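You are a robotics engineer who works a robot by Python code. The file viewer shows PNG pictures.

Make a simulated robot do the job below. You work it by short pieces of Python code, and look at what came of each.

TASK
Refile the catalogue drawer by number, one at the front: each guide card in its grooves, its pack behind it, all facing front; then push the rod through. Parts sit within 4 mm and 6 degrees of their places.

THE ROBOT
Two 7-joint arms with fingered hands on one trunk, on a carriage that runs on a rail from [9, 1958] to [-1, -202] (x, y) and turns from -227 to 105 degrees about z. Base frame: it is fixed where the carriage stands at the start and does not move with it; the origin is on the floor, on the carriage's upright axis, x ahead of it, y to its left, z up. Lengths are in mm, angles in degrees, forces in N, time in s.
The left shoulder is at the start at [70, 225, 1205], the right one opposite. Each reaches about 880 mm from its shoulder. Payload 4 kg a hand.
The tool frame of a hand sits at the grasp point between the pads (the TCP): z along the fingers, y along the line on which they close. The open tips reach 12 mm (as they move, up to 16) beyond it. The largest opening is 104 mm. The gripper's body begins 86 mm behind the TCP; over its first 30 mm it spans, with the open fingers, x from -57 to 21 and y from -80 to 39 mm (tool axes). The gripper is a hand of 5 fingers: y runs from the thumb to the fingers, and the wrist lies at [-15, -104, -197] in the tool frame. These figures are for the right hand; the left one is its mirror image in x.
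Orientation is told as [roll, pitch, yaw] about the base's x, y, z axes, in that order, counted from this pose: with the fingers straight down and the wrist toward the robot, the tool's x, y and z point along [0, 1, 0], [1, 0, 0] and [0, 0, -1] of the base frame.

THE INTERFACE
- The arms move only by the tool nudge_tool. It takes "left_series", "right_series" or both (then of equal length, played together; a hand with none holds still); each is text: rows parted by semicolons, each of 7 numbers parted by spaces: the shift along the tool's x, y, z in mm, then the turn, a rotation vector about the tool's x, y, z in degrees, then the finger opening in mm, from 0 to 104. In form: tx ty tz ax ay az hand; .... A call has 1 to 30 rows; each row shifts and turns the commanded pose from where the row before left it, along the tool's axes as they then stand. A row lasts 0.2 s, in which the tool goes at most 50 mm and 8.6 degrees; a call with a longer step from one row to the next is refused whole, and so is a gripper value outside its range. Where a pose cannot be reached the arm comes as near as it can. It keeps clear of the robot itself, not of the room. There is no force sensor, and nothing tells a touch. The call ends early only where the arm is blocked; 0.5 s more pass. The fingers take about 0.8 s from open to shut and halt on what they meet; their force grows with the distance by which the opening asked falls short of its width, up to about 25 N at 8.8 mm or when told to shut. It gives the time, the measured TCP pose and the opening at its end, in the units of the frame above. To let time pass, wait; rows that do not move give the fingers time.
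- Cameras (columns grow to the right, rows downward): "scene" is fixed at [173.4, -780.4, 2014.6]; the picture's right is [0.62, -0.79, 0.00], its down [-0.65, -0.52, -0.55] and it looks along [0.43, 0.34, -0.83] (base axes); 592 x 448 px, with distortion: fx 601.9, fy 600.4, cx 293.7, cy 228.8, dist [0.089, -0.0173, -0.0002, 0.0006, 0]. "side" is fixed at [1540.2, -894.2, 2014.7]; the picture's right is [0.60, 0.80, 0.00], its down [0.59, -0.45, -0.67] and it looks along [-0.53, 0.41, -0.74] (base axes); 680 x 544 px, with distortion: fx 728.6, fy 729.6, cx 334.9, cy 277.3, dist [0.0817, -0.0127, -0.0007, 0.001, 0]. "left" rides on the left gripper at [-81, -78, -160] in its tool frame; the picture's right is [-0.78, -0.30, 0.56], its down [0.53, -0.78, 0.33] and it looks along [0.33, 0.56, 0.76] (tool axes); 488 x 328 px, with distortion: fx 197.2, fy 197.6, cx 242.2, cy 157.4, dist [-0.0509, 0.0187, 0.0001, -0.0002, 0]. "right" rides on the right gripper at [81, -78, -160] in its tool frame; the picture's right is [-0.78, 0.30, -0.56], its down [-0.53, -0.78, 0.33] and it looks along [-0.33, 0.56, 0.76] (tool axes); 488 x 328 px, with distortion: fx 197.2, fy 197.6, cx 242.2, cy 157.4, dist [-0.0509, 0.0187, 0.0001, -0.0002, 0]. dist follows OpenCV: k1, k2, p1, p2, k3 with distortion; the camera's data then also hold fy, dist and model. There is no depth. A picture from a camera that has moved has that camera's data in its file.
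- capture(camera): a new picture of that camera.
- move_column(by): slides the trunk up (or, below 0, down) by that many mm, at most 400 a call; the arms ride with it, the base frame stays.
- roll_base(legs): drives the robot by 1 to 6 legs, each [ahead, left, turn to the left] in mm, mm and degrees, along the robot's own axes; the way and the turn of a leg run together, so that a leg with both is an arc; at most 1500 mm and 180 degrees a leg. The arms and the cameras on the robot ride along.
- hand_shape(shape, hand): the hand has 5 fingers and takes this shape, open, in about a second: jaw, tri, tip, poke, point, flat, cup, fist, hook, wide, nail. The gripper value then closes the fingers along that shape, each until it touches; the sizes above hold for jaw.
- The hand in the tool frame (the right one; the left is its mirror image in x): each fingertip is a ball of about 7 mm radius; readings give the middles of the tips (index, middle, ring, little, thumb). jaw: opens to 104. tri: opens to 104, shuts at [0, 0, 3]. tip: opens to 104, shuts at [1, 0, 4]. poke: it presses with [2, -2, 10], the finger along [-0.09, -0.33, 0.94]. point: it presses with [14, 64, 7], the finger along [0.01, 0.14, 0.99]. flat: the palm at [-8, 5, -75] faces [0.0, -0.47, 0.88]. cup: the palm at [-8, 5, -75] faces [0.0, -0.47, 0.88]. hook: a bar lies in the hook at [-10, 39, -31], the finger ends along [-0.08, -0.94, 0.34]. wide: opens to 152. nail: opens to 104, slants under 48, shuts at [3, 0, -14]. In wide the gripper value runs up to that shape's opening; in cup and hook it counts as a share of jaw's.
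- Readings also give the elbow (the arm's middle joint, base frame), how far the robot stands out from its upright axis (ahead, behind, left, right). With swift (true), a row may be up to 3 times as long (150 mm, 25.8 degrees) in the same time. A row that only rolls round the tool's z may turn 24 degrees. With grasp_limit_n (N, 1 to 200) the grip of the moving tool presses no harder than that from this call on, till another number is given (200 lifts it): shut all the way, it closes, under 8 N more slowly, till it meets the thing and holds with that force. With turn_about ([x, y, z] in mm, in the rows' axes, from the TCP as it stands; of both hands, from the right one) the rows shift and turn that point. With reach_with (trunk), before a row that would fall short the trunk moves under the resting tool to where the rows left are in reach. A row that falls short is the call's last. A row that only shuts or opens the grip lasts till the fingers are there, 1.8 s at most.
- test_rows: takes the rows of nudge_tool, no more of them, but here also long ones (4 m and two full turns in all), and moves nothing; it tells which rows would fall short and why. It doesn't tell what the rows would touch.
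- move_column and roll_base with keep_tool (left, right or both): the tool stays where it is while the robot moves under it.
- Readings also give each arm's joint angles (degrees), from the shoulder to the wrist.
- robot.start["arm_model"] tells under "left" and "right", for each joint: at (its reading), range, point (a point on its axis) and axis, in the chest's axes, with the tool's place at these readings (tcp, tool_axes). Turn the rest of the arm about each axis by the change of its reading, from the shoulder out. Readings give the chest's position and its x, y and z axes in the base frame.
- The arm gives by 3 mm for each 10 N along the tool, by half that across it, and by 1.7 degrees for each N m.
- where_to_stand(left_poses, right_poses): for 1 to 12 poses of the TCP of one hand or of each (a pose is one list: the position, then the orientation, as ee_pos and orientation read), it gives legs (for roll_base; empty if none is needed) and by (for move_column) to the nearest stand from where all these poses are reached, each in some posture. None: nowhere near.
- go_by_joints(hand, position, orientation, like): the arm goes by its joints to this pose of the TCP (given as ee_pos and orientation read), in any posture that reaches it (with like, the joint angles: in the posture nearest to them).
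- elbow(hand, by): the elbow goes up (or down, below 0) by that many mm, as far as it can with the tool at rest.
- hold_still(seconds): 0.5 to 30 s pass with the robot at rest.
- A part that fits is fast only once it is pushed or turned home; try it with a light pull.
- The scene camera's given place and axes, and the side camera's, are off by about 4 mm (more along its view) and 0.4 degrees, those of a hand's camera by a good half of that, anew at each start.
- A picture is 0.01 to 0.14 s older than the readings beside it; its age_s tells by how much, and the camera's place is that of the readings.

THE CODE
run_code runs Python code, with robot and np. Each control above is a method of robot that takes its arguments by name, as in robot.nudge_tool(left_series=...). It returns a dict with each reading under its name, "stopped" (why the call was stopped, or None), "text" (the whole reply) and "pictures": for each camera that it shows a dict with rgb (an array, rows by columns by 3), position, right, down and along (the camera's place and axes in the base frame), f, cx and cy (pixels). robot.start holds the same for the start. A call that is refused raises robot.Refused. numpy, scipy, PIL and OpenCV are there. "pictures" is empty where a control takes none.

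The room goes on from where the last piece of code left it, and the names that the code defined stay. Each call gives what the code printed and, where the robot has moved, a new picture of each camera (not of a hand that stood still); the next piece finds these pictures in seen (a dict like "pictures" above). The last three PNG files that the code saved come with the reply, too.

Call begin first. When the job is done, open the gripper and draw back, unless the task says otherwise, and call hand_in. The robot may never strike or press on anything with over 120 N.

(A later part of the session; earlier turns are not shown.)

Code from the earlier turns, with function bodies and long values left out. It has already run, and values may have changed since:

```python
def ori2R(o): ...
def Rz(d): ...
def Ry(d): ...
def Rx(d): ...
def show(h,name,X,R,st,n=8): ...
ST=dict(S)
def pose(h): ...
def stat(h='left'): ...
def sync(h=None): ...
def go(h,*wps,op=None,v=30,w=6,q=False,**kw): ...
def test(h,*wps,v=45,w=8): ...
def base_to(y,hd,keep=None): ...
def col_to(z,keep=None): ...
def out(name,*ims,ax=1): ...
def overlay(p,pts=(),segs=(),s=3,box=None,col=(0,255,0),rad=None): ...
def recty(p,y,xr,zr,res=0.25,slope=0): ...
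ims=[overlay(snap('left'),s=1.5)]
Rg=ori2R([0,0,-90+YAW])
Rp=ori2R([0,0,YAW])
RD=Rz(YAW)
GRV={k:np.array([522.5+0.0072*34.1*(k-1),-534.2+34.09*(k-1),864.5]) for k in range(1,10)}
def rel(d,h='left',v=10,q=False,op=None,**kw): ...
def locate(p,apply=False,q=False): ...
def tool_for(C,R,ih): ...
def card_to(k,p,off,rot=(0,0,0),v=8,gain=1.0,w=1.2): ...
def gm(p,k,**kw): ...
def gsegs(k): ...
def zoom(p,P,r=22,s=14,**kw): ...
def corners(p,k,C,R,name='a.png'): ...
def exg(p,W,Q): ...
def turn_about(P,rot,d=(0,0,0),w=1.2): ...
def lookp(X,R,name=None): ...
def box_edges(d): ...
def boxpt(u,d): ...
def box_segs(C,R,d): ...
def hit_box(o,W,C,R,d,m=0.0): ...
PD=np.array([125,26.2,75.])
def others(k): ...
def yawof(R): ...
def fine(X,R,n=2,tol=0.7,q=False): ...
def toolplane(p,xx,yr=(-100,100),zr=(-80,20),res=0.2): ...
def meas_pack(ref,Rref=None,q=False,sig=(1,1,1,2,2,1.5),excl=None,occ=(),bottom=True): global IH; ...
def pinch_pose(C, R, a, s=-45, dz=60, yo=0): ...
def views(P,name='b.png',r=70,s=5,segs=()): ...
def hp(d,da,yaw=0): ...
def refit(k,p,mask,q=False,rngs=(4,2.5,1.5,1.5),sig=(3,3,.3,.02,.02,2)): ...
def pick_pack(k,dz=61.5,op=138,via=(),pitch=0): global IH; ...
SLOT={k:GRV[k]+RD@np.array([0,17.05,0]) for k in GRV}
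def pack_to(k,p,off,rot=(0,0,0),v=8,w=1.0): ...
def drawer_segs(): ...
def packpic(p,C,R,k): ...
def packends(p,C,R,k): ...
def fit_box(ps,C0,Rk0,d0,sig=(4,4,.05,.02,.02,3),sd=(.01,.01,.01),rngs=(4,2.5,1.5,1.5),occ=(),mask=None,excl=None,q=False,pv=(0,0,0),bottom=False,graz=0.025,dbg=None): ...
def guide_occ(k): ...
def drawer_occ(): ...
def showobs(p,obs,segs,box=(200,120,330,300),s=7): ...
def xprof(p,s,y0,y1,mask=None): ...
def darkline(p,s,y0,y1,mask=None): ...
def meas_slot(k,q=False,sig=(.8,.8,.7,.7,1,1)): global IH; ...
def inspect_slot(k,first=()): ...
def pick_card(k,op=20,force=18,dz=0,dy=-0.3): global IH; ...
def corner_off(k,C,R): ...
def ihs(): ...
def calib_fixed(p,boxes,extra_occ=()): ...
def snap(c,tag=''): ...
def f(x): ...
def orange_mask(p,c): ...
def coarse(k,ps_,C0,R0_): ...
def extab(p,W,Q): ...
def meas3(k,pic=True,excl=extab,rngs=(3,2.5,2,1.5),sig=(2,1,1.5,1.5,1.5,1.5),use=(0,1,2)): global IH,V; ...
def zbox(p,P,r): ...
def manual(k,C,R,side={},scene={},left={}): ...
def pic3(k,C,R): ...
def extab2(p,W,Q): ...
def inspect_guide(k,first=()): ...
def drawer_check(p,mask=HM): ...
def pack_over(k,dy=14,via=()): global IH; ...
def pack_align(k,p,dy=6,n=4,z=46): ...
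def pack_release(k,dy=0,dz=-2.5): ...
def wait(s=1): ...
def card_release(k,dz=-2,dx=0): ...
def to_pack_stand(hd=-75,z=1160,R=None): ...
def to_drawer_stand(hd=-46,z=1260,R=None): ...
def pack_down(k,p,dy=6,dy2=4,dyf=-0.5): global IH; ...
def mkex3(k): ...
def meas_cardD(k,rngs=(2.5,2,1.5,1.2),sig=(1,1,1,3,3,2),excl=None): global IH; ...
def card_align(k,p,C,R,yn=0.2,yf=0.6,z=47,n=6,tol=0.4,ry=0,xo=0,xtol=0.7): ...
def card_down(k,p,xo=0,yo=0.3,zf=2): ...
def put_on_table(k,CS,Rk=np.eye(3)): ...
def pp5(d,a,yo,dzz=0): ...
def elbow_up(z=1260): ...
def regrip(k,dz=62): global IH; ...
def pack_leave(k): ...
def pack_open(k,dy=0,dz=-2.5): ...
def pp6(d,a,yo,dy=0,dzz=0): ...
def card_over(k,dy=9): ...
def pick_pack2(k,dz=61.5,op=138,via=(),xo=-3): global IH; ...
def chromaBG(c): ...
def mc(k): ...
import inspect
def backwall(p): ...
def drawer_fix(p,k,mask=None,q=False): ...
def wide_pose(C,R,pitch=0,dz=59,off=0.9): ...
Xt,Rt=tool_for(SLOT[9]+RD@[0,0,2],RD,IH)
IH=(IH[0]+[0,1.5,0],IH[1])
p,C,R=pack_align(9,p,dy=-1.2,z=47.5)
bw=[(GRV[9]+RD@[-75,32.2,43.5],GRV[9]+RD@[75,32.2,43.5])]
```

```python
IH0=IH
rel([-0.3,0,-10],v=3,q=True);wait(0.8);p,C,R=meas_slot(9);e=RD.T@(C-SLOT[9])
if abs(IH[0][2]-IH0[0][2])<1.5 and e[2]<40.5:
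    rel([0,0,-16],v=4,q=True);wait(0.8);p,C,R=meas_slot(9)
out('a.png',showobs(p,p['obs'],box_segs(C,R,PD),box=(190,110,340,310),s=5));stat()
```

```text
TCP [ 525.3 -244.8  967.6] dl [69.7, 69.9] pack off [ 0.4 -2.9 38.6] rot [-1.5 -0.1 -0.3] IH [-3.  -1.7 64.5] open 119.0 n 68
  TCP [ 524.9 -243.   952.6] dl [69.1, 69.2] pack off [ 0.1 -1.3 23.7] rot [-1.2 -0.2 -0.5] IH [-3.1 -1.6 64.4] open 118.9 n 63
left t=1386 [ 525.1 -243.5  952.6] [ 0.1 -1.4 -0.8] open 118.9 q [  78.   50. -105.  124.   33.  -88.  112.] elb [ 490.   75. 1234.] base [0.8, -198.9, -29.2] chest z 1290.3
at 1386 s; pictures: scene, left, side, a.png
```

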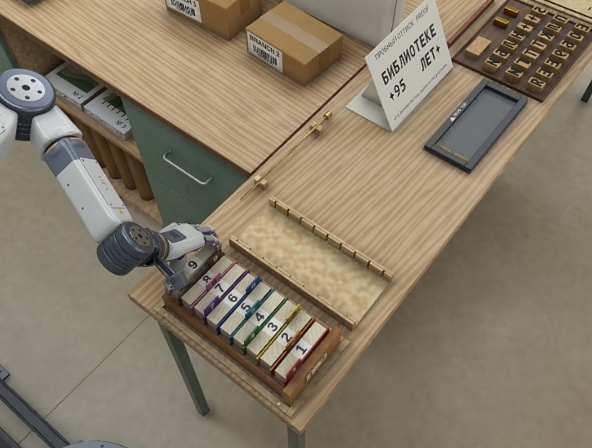

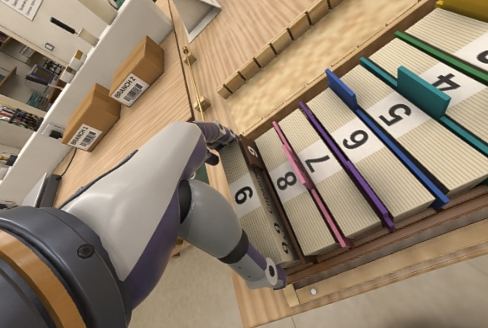

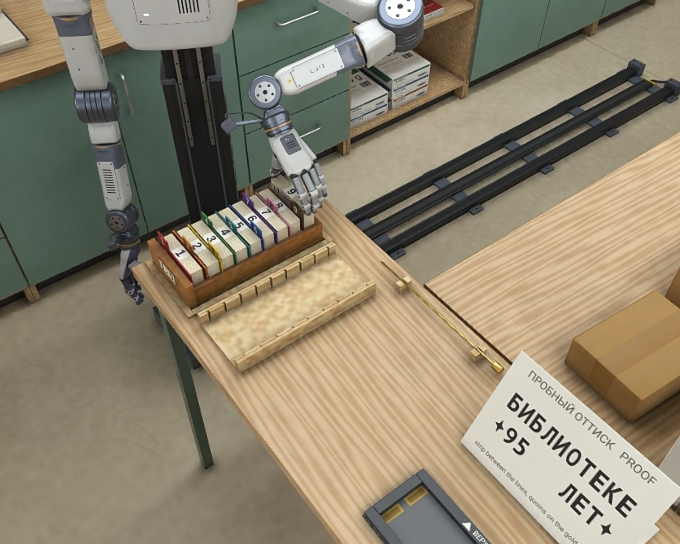

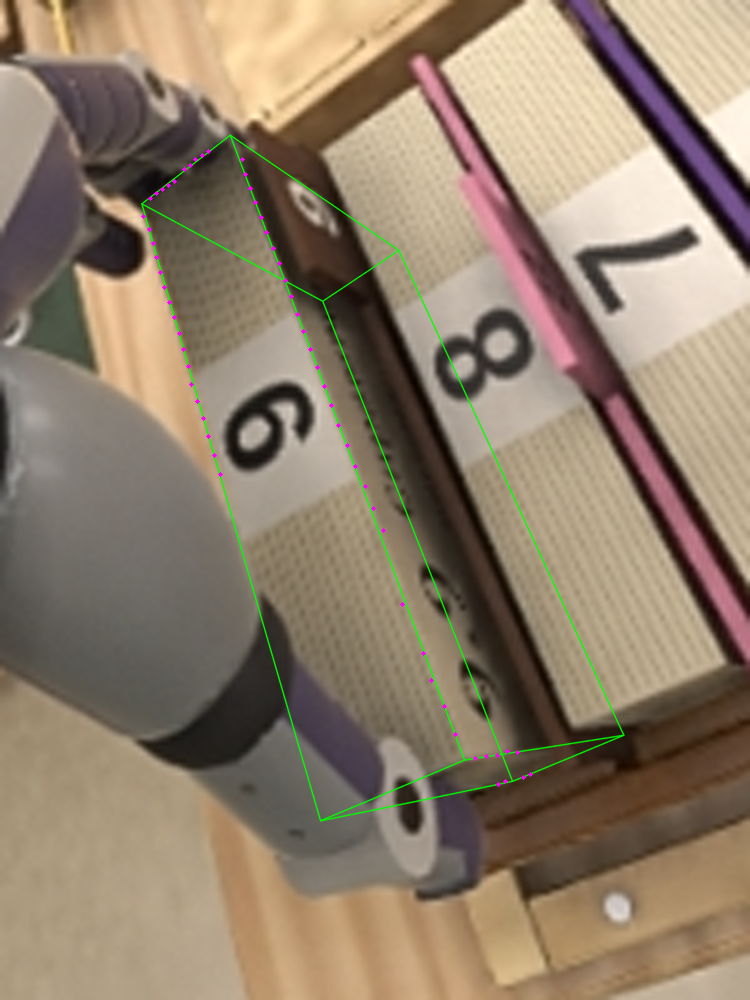

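```python
rel([0,-0.8,-20.5],v=4,q=True);wait(0.8);p,C,R=meas_slot(9)
out('a.png',showobs(p,p['obs'],box_segs(C,R,PD),box=(190,110,340,310),s=5));stat()
```

```text
TCP [ 524.4 -244.6  930.5] dl [69.0, 69.3] pack off [-0.9 -2.5  1.6] rot [-0.9  0.   0.3] IH [-2.7 -2.1 64.4] open 118.9 n 39
left t=1388 [ 524.3 -245.   931. ] [ 0.1 -1.2 -0.8] open 118.9 q [  76.   49. -107.  122.   31.  -86.  113.] elb [ 490.   63. 1229.] base [0.8, -198.9, -29.2] chest z 1290.3
at 1388 s; pictures: scene, left, side, a.png
```

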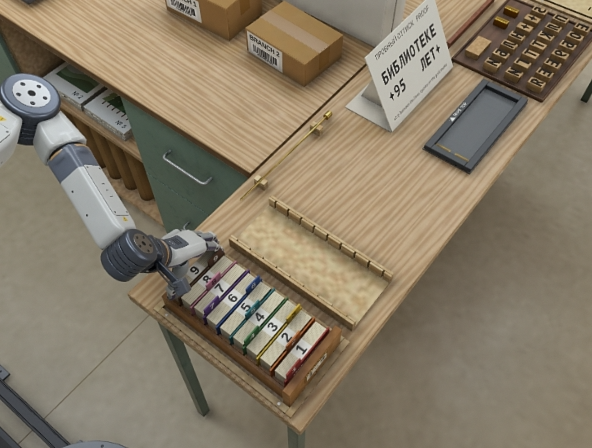

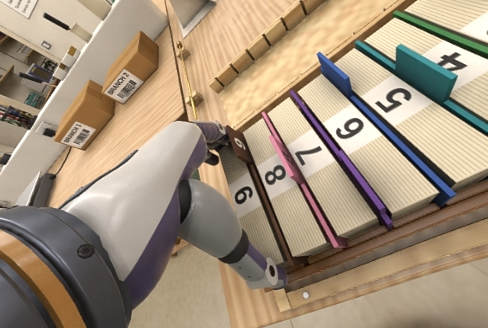

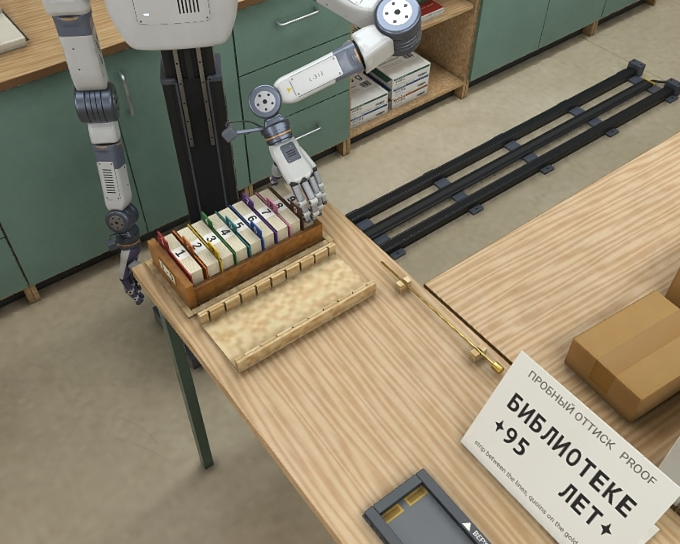

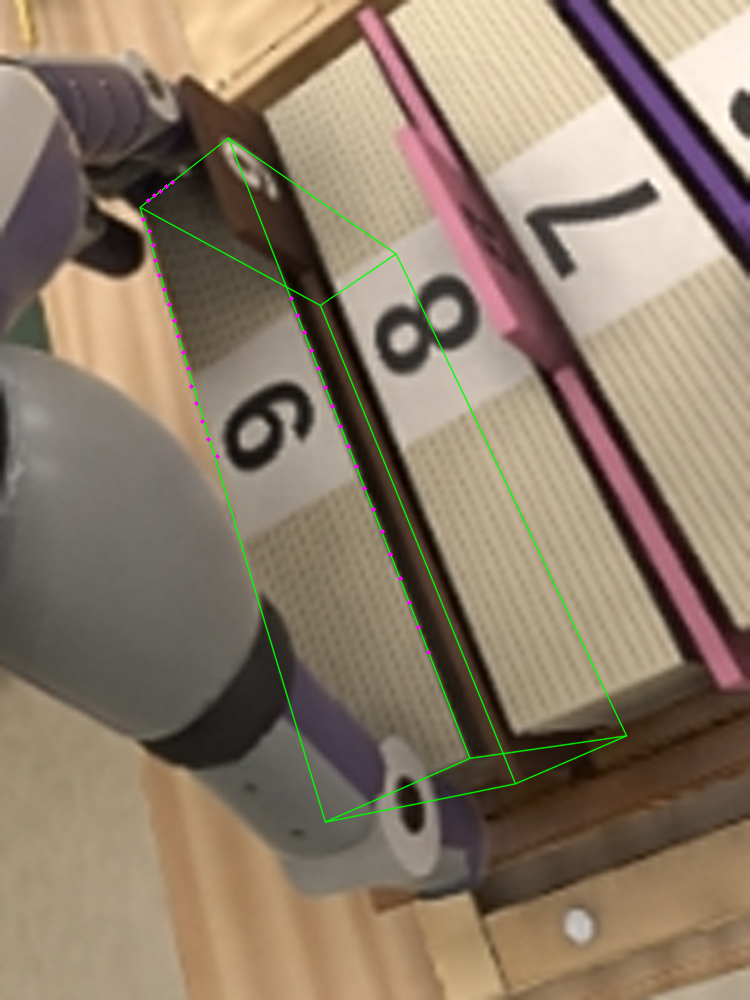

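```python
rel([0.6,0,0],v=1.5,q=True)
p=pack_open(9,0,-1.8)
p,C,R=pack_leave(9);stat()
```

```text
opening 139.2
  loc n=106 near=7 TCP [524.34, -243.92, 928.98] reading [523.8, -244.0, 929.8] drot [0.1, 0.05, -0.06] sig [0.22, 0.22, 0.33, 0.03, 0.04, 0.02]
tri 101.0 [[-7.8, 59.7, 1.9], [8.6, 59.5, 3.7], [25.3, -6.5, -51.0], [36.4, -8.8, -54.2], [-0.7, -60.0, 1.3]]
opening 19.3
  loc n=175 near=24 TCP [597.09, -253.57, 1005.83] reading [597.4, -254.9, 1006.2] drot [0.06, -0.02, 0.01] sig [0.21, 0.23, 0.37, 0.02, 0.02, 0.01]
  box [ 524.  -245.5  865.9] rot [-0.82, -0.21, -0.66] sd [0.2, 0.1, 0.25, 0.08, 0.2, 0.07] n [100] med [0.15]
pack 9 off [-0.54, -0.77, 1.43] rot [-0.82, -0.21, -0.28]
left t=1402 [ 597.4 -254.9 1006.2] [ -0.3   0.2 -90.3] open 19.1 q [  87.   61. -102.   97.  108.  -44.  -35.] elb [ 467.  128. 1278.] base [0.8, -198.9, -29.2] chest z 1290.3
at 1402 s; pictures: scene, left, side, b.png, a.png
```

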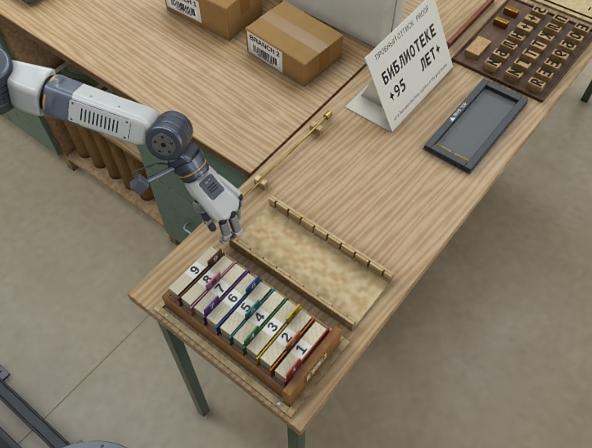

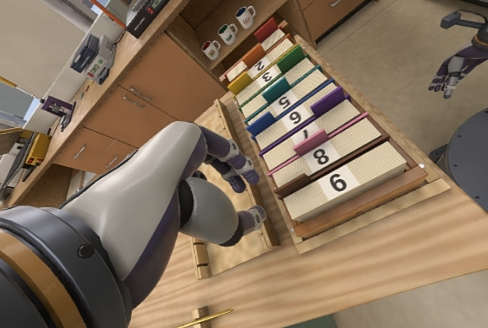

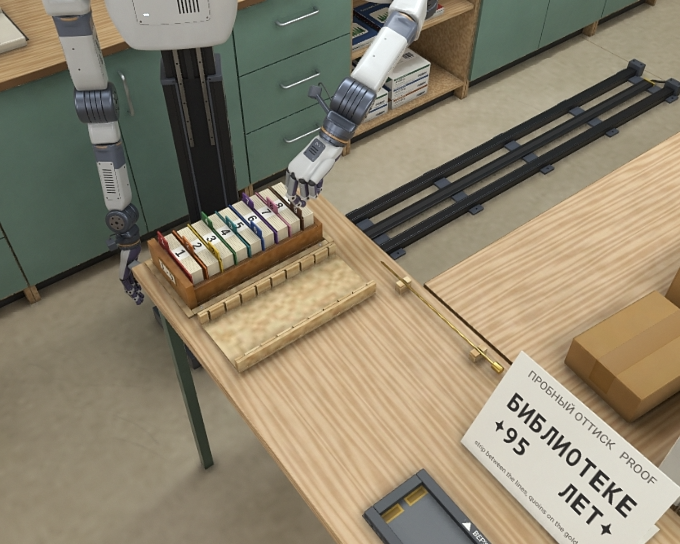

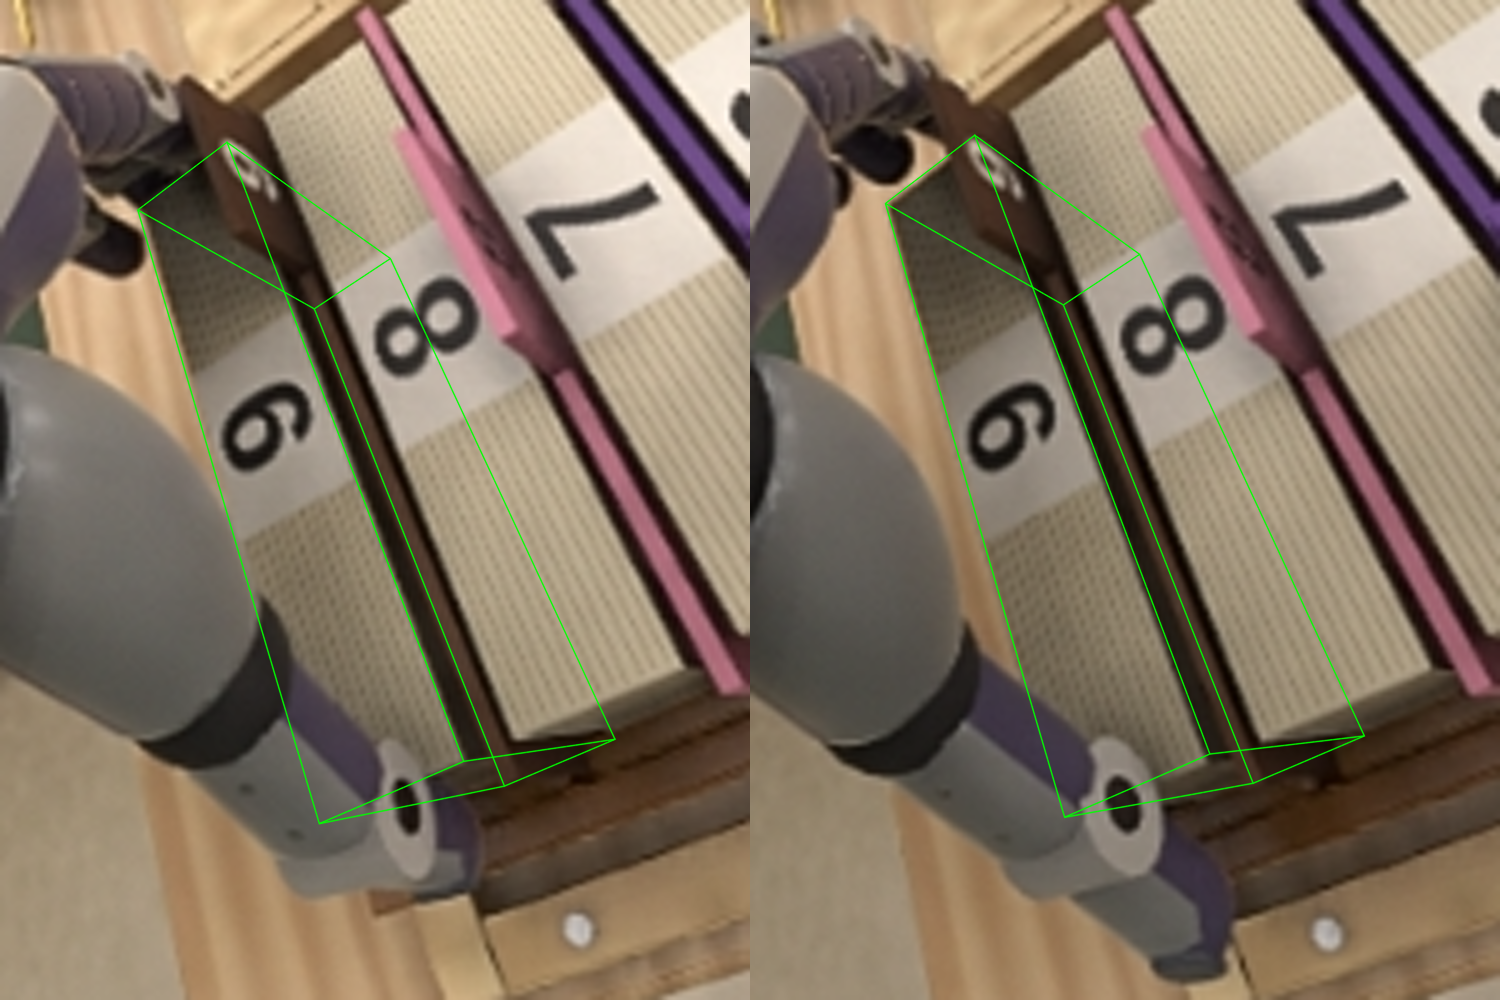

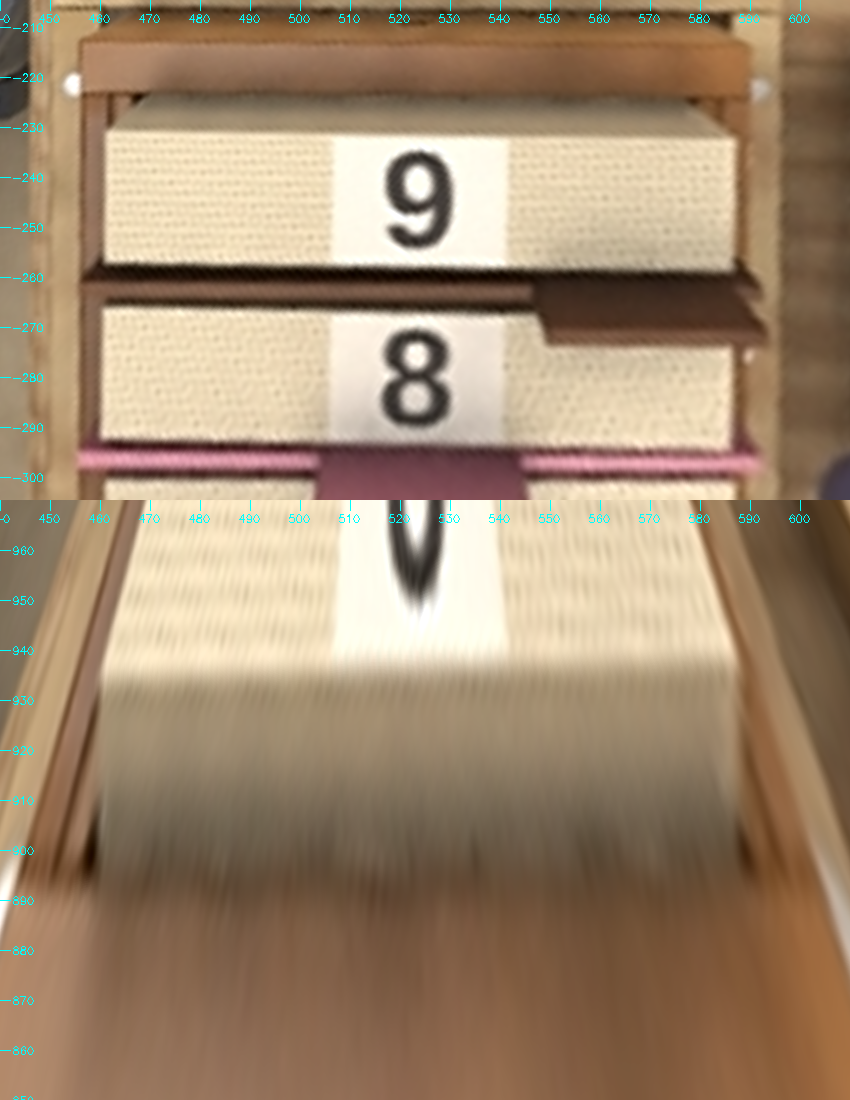

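```python
print({k:v for k,v in ST.items() if 'out' in k or 'right' in k})
def rodR(yaw,lean,roll):
    # yaw: base heading of tool x (0: tip toward -x); lean: wrist toward the tip; roll about the rod axis
    return Rz(yaw)@Rx(roll)@Ry(-lean)@ori2R([0,0,-90])
print(rodR(0,12,0)@np.array([15,-104,-197.]),rodR(0,12,20)@np.array([15,-104,-197.]))
for x,lean in((860,0),(875,0),(890,8),(905,12),(920,15),(935,20)):
    for st in [(-65,-73,1120),(-130,-73,1120)]:
        show('left','pick %d lean %d'%(x,lean),[x,-169,883],rodR(0,lean,0),st)
for y in(-600,-720,-800):
    for roll in(0,20,35):
        for st in [(-201,-90,1160),(-201,-110,1160)]:
            show('left','ins %d roll %d'%(y,roll),[522,y,877],rodR(-90,12,roll),st)
```

```text
{'right_ee_pos': [128.3, -483.7, 444.4], 'right_orientation': [25.5, 42.6, -116.6], 'right_opening': 104.0, 'right_shape': 'jaw', 'right_fingertips': [[5.5, 58.1, 3.9], [-11.0, 59.0, 4.2], [-27.7, 59.2, -0.5], [-43.7, 57.5, -18.6], [0.2, -58.7, 2.6]], 'right_joint angles': [-3.5, 0.4, 0.2, 22.3, 108.2, -4.0, -3.4], 'right_elbow': [-48.4, -430.7, 952.8], 'stands out': [615.0, 1251.0, 2147.0, 281.0], "right joints allow a turn about the tool's z of": [110.0, -60.0], "left joints allow a turn about the tool's z of": [150.0, -180.0], 'right hand out of reach, approached as far as the arm can': 'row 1', 'left hand out of reach, approached as far as the arm can': 'row 1'}
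[-26.3 104.  195.8] [-26.3  30.8 219.6]
left pick 860 lean 0 (-65, -73, 1120) margin 34 [ 20.  90. -33.  36. -43.  74. 100.] elbow [ 566.   15. 1116.]
left pick 860 lean 0 (-130, -73, 1120) margin 29 [-25.  80.  44.  33. -74.  86. 100.] elbow [ 557.  -27. 1074.]
left pick 875 lean 0 (-65, -73, 1120) margin 20 [ 46.  81. -32.  22. 111. -83. -82.] elbow [ 572.  -24. 1088.]
left pick 875 lean 0 (-130, -73, 1120) margin 15 [ 29.  82.  -2.  17.  99. -89. -88.] elbow [ 569.  -73. 1087.]
left pick 890 lean 8 (-65, -73, 1120) margin 32 [-31.  93.   8.  34. -33.  66.  92.] elbow [ 568.    6. 1129.]
left pick 890 lean 8 (-130, -73, 1120) margin 29 [ 104.   66.  114.   31.  -87.  -85. -118.] elbow [ 575. -152. 1141.]
left pick 905 lean 12 (-65, -73, 1120) margin 31 [  97.   59.  111.   33.  -76.  -81. -117.] elbow [ 570. -131. 1133.]
left pick 905 lean 12 (-130, -73, 1120) margin 28 [-25.  82.  37.  30. -68.  75.  90.] elbow [ 560.  -33. 1083.]
left pick 920 lean 15 (-65, -73, 1120) margin 27 [ 36.  68.  36.  29.  51. -84. -90.] elbow [ 566.  -49. 1037.]
left pick 920 lean 15 (-130, -73, 1120) margin 24 [  81.   66.  100.   26.  -51.  -87. -117.] elbow [ 575. -150. 1099.]
left pick 935 lean 20 (-65, -73, 1120) margin 28 [  80.   58.   95.   30.  -43.  -82. -116.] elbow [ 569. -132. 1091.]
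left pick 935 lean 20 (-130, -73, 1120) margin 25 [  33.   69.   58.   27.   37.  -86. -101.] elbow [ 565. -100. 1038.]
left ins -600 roll 0 (-201, -90, 1160) margin 32 [-26.  78.  23.  86. -62.  83.  74.] elbow [ 559. -261. 1097.]
left ins -600 roll 0 (-201, -110, 1160) margin 29 [127.  49. 109.  88.  59.  86. -15.] elbow [ 383. -595. 1281.]
left ins -600 roll 20 (-201, -90, 1160) margin 43 [ 48.  96. -63. 101. 109. -65. -96.] elbow [ 565. -264. 1179.]
left ins -600 roll 20 (-201, -110, 1160) margin 21 [  77.  126.  -97.  104.  113.  -64. -106.] elbow [ 518. -272. 1199.]
left ins -600 roll 35 (-201, -90, 1160) margin 34 [  8. 100. -27. 110.  93. -59. -80.] elbow [ 561. -281. 1212.]
left ins -600 roll 35 (-201, -110, 1160) margin 29 [101.  21. 105. 115.  96.  75. -34.] elbow [ 216. -679. 1214.]
left ins -720 roll 0 (-201, -90, 1160) margin 37 [ 81.  72. -94.  61. -47.  78.  66.] elbow [ 543. -391. 1140.]
left ins -720 roll 0 (-201, -110, 1160) margin 43 [ 35. 104. -72.  69. -22.  71.  49.] elbow [ 512. -430. 1215.]
left ins -720 roll 20 (-201, -90, 1160) margin 44 [ 83.  75. -91.  78. -72.  71.  83.] elbow [ 548. -377. 1146.]
left ins -720 roll 20 (-201, -110, 1160) margin 24 [-13. 123. -51.  86.  -1.  45.  38.] elbow [ 447. -492. 1323.]
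left ins -720 roll 35 (-201, -90, 1160) margin 42 [ 78.  74. -85.  87.  87. -73. -84.] elbow [ 547. -380. 1138.]
left ins -720 roll 35 (-201, -110, 1160) margin 40 [ 72. 107. -88.  96.  95. -64. -88.] elbow [ 524. -387. 1185.]
left ins -800 roll 0 (-201, -90, 1160) margin 22 [  71.   51.  -60.   29.  109.  -93. -118.] elbow [ 477. -491. 1097.]
left ins -800 roll 0 (-201, -110, 1160) margin 23 [  73.   87.  -92.   47.  141.  -83. -123.] elbow [ 494. -492. 1149.]
left ins -800 roll 20 (-201, -90, 1160) margin 24 [ 89.   7. 101.  55. 102.  91.  21.] elbow [ 285. -606. 1149.]
left ins -800 roll 20 (-201, -110, 1160) margin 44 [ 77.  93. -89.  69. -65.  71.  74.] elbow [ 507. -463. 1160.]
left ins -800 roll 35 (-201, -90, 1160) margin 39 [ 78.  60. -82.  66.  87. -76. -91.] elbow [ 510. -454. 1125.]
left ins -800 roll 35 (-201, -110, 1160) margin 46 [ 74.  94. -86.  80.  95. -69. -92.] elbow [ 508. -460. 1161.]
at 1402 s; pictures: none, as the robot has not moved
```

```python
sync('left');X,R_=pose('left')
r=go('left',(np.r_[X[:2],1060],R_),([720,-430,1060],Rg),v=25)
base_to(-200,-65,keep='left');col_to(1230,keep='left')
test('left',([680,-600,1060],rodR(-45,6,10)))
```

```text
left t=1404 [ 719.3 -429.1 1057.7] [  0.    0.2 -90.4] open 19.1 q [ 87.  21. -91.  39. 118. -61. -51.] elb [ 503. -107. 1273.] base [0.8, -198.9, -29.2] chest z 1291.6
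   err [-0.7  0.9 -2.3] [ 0.2 -0.  -0. ]
[]
left t=1410 [ 718.8 -433.3 1057.8] [  0.1   0.1 -91.1] open 19.1 q [ 87.  86. -93.  81. 114. -53. -40.] elb [ 556.  -66. 1288.] base [0.9, -198.8, -65.0] chest z 1291.4
left t=1412 [ 718.9 -433.5 1058. ] [  0.1   0.1 -91.1] open 19.1 q [ 92.  86. -88.  81. 110. -63. -36.] elb [ 558.  -61. 1234.] base [0.9, -198.8, -65.0] chest z 1230.0
every row is in reach
left fingertips at the last pose, as now bent (base frame): [[662.0, -605.0, 1052.0], [674.0, -618.0, 1054.0], [690.0, -616.0, 1117.0], [697.0, -623.0, 1126.0], [692.0, -587.0, 1060.0]]
at 1412 s; pictures: scene, right, left, side
```

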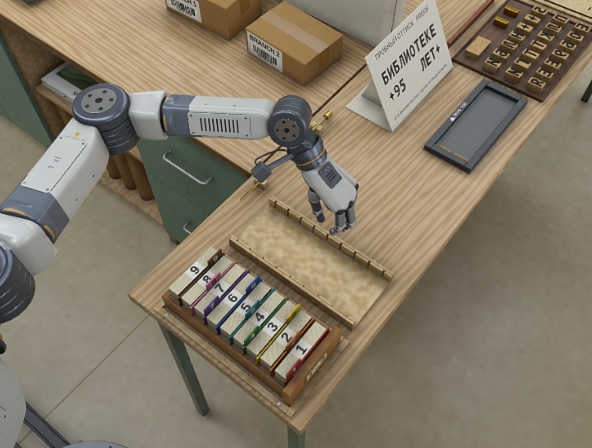

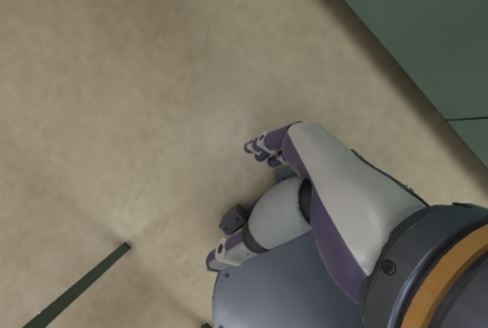

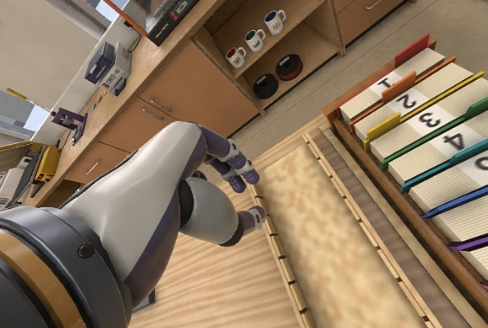

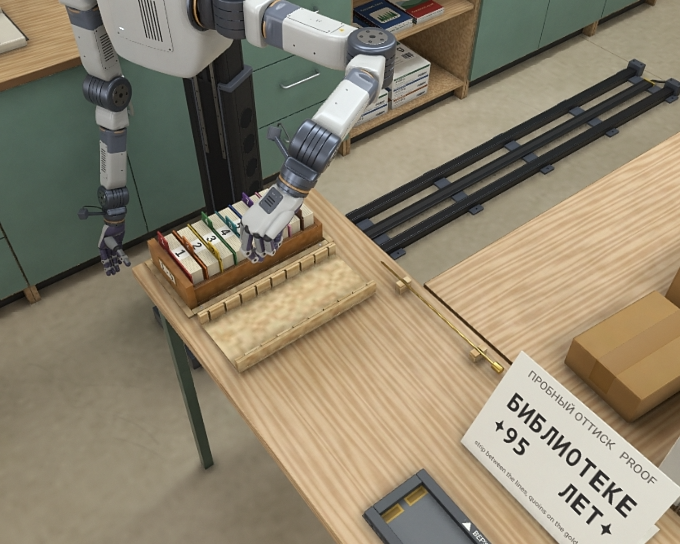

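```python
r=go('left',([680,-600,1060],rodR(-45,6,10)),v=25)
base_to(-200,-100,keep='left');col_to(1190,keep='left')
RI=rodR(-90.38,12,15)
test('left',([560,-720,1040],RI),([521,-720,877],RI),([522,-610,877],RI),([521,-790,877],RI))
```

```text
left t=1414 [ 679.3 -599.  1059. ] [   6.     9.6 -134.8] open 19.1 q [ 93.  50. -87.  47. 112. -82. -76.] elb [ 554. -275. 1244.] base [0.9, -198.8, -65.0] chest z 1230.2
   err [-0.7  1.  -1. ] [-0.3  0.3  0.2]
[]
left t=1420 [ 677.3 -601.2 1059.9] [   6.3    9.8 -135.3] open 19.1 q [ 96. 108. -85.  68. 109. -87. -76.] elb [ 549. -284. 1222.] base [-3.5, -198.3, -100.4] chest z 1229.8
left t=1421 [ 677.4 -601.2 1059.9] [   6.3    9.8 -135.3] open 19.1 q [ 95. 106. -77.  67. 106. -93. -74.] elb [ 548. -295. 1190.] base [-3.5, -198.3, -100.4] chest z 1190.6
every row is in reach
left fingertips at the last pose, as now bent (base frame): [[506.0, -783.0, 867.0], [505.0, -800.0, 871.0], [512.0, -804.0, 936.0], [511.0, -813.0, 945.0], [539.0, -792.0, 879.0]]
at 1421 s; pictures: scene, right, left, side
```

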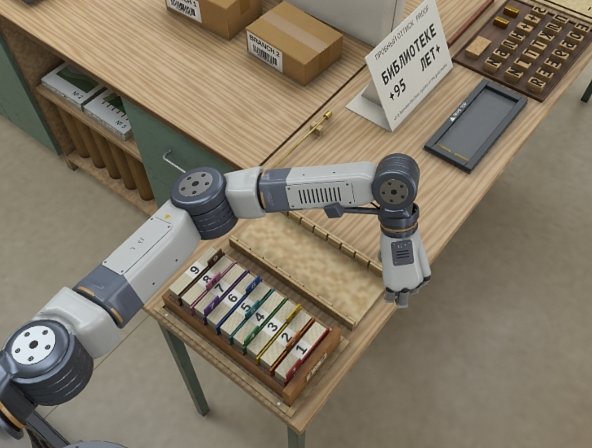

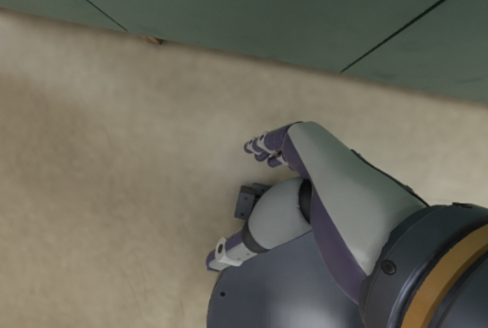

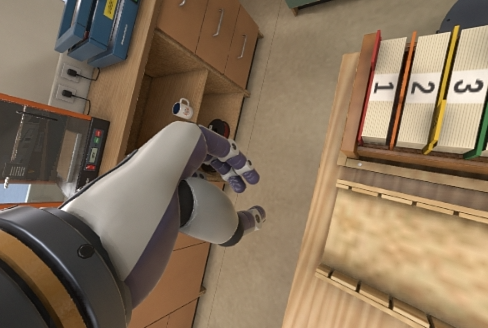

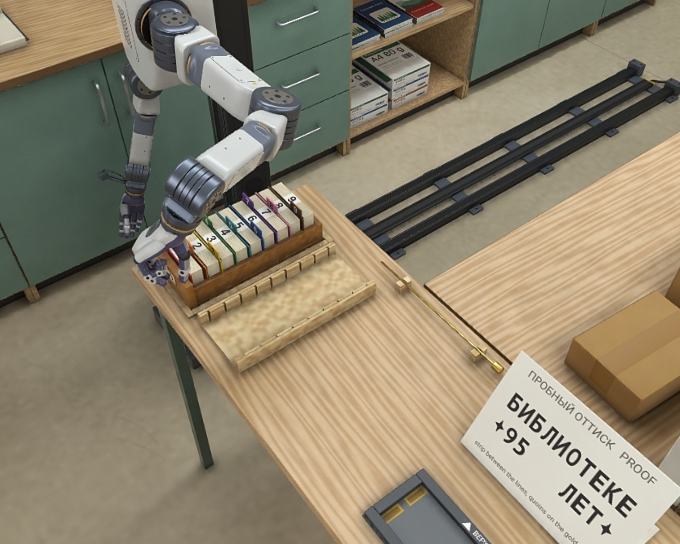

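```python
r=go('left',([560,-720,1040],RI),([521,-730,900],RI),v=22);wait(0.8)
pF1=snap('left');locate(pF1,True)
Rl=rodR(-90.38,-25,15)
test('left',([521,-700,900],Rl))
out('a.png',overlay(pF1,segs=[],s=3,box=(0,0,488,328)))
```

```text
left t=1424 [ 522.5 -728.9  899.9] [ 11.9  14.9 179.7] open 19.1 q [  77.   89.  -90.   77.  117.  -70. -105.] elb [ 539. -390. 1187.] base [-3.5, -198.3, -100.4] chest z 1190.6
   err [ 1.5  1.1 -0.1] [0.1 0.1 0.1]
  loc n=29 near=0 TCP [522.33, -728.67, 900.15] reading [522.6, -728.9, 900.4] drot [0.12, 0.05, 0.01] sig [0.93, 0.95, 0.87, 0.05, 0.06, 0.07]
every row is in reach
left fingertips at the last pose, as now bent (base frame): [[505.0, -691.0, 896.0], [507.0, -707.0, 889.0], [518.0, -747.0, 940.0], [518.0, -760.0, 942.0], [540.0, -700.0, 902.0]]
at 1425 s; pictures: scene, left, side, a.png
```

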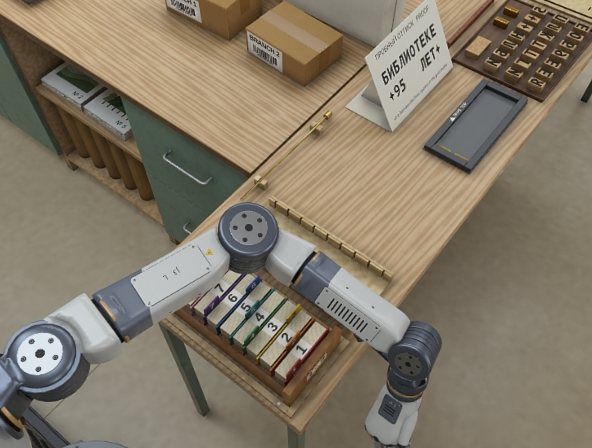

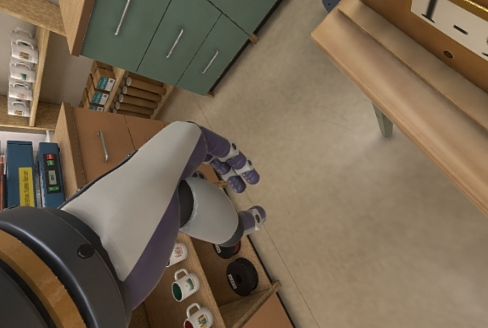

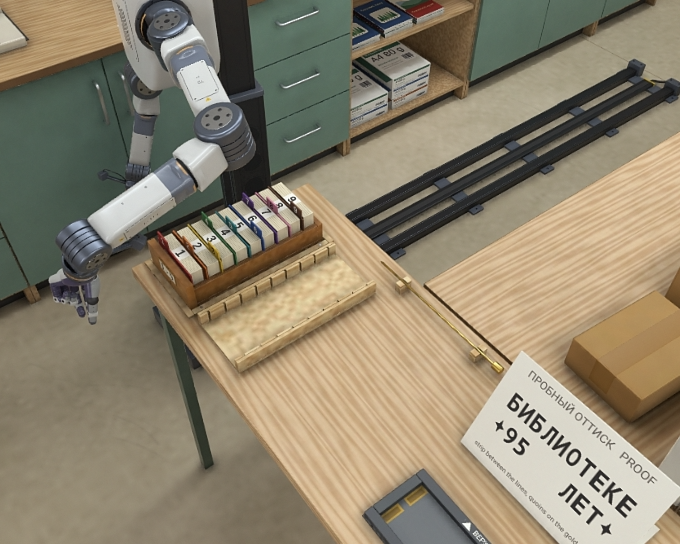

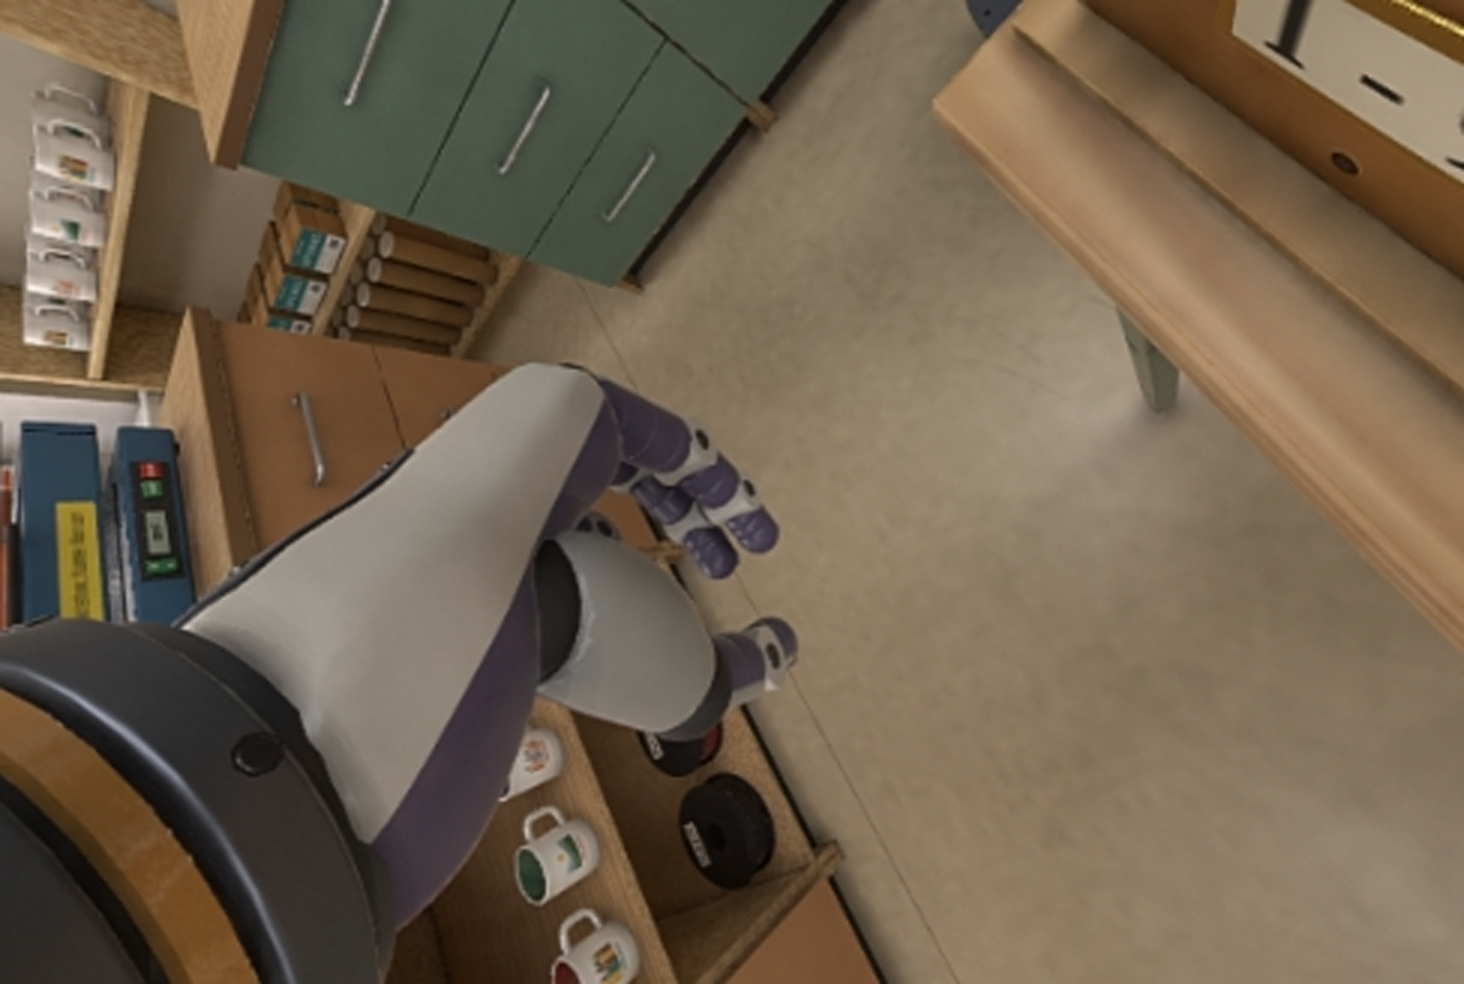

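```python
r=go('left',([521,-680,900],Rl),v=15,w=5);wait(0.8)
pF2=snap('left');locate(pF2,True)
r=go('left',([490,-670,905],rodR(-80,-15,-10)),v=15,w=5);wait(0.8)
pF3=snap('left');locate(pF3,True)
H0=np.array([522.4,-554,876.5])
ims=[recty(q_,-554,(480,570),(850,935),0.18,-0.0065) for q_ in(pF1,pF2,pF3)]
out('a.png',*ims)
out('b.png',overlay(pF2,segs=[],s=3,box=(240,0,488,328)),overlay(pF3,segs=[],s=3,box=(240,0,488,328)))
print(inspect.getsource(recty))
```

```text
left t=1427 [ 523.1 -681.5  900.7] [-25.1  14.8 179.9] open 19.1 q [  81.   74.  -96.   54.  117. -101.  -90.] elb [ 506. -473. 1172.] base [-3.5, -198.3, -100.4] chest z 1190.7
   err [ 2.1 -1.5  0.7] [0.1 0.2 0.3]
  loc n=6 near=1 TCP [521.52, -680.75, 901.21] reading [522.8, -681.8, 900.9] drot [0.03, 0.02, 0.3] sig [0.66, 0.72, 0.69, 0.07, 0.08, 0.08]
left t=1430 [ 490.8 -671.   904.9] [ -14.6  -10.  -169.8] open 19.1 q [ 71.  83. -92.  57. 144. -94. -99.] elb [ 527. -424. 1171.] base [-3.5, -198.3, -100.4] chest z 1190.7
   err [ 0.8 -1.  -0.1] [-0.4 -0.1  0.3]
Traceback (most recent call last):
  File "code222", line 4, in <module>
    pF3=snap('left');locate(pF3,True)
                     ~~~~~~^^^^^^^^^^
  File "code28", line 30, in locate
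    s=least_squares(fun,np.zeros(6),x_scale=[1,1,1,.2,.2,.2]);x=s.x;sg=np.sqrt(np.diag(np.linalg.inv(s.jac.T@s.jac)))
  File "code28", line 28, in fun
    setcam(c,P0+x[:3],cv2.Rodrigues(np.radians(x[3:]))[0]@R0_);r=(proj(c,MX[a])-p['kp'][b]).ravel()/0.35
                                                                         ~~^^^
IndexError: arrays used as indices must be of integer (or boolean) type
at 1430 s; pictures: scene, left, side
```

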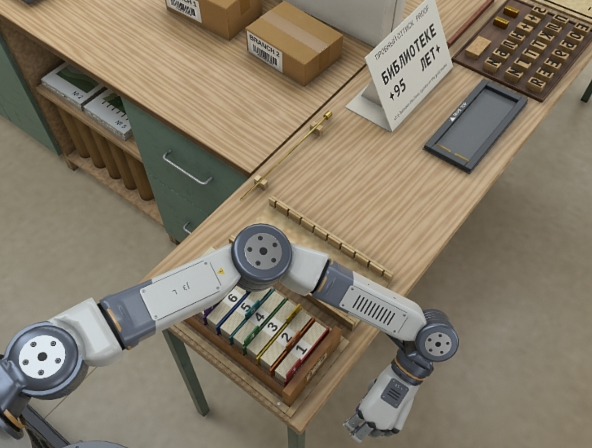

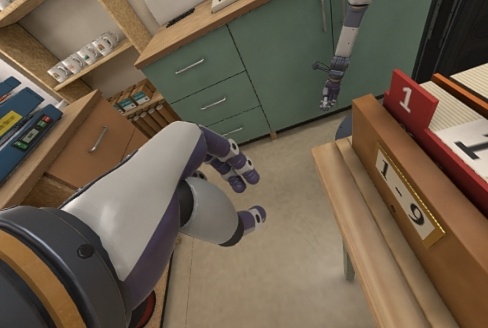

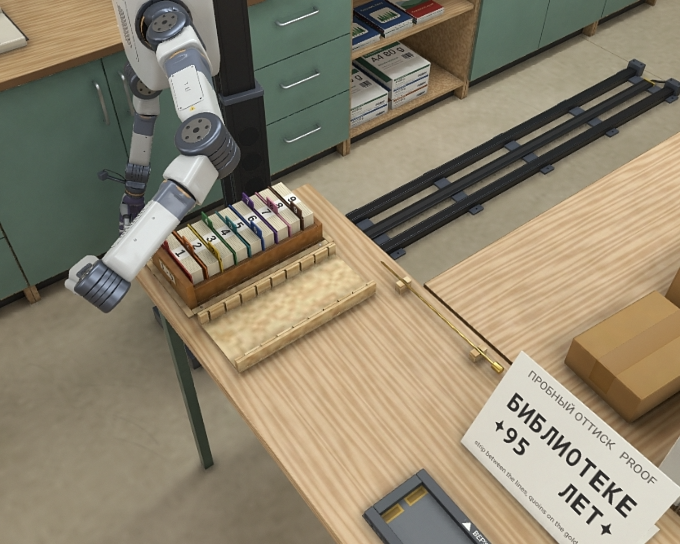

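```python
ims=[recty(q_,-554,(480,570),(850,935),0.18,-0.0065) for q_ in(pF1,pF2,pF3)]
out('a.png',*ims)
out('b.png',overlay(pF2,segs=[],s=3,box=(240,0,488,328)),overlay(pF3,segs=[],s=3,box=(240,0,488,328)))
```

```text
at 1430 s; pictures: a.png, b.png
```

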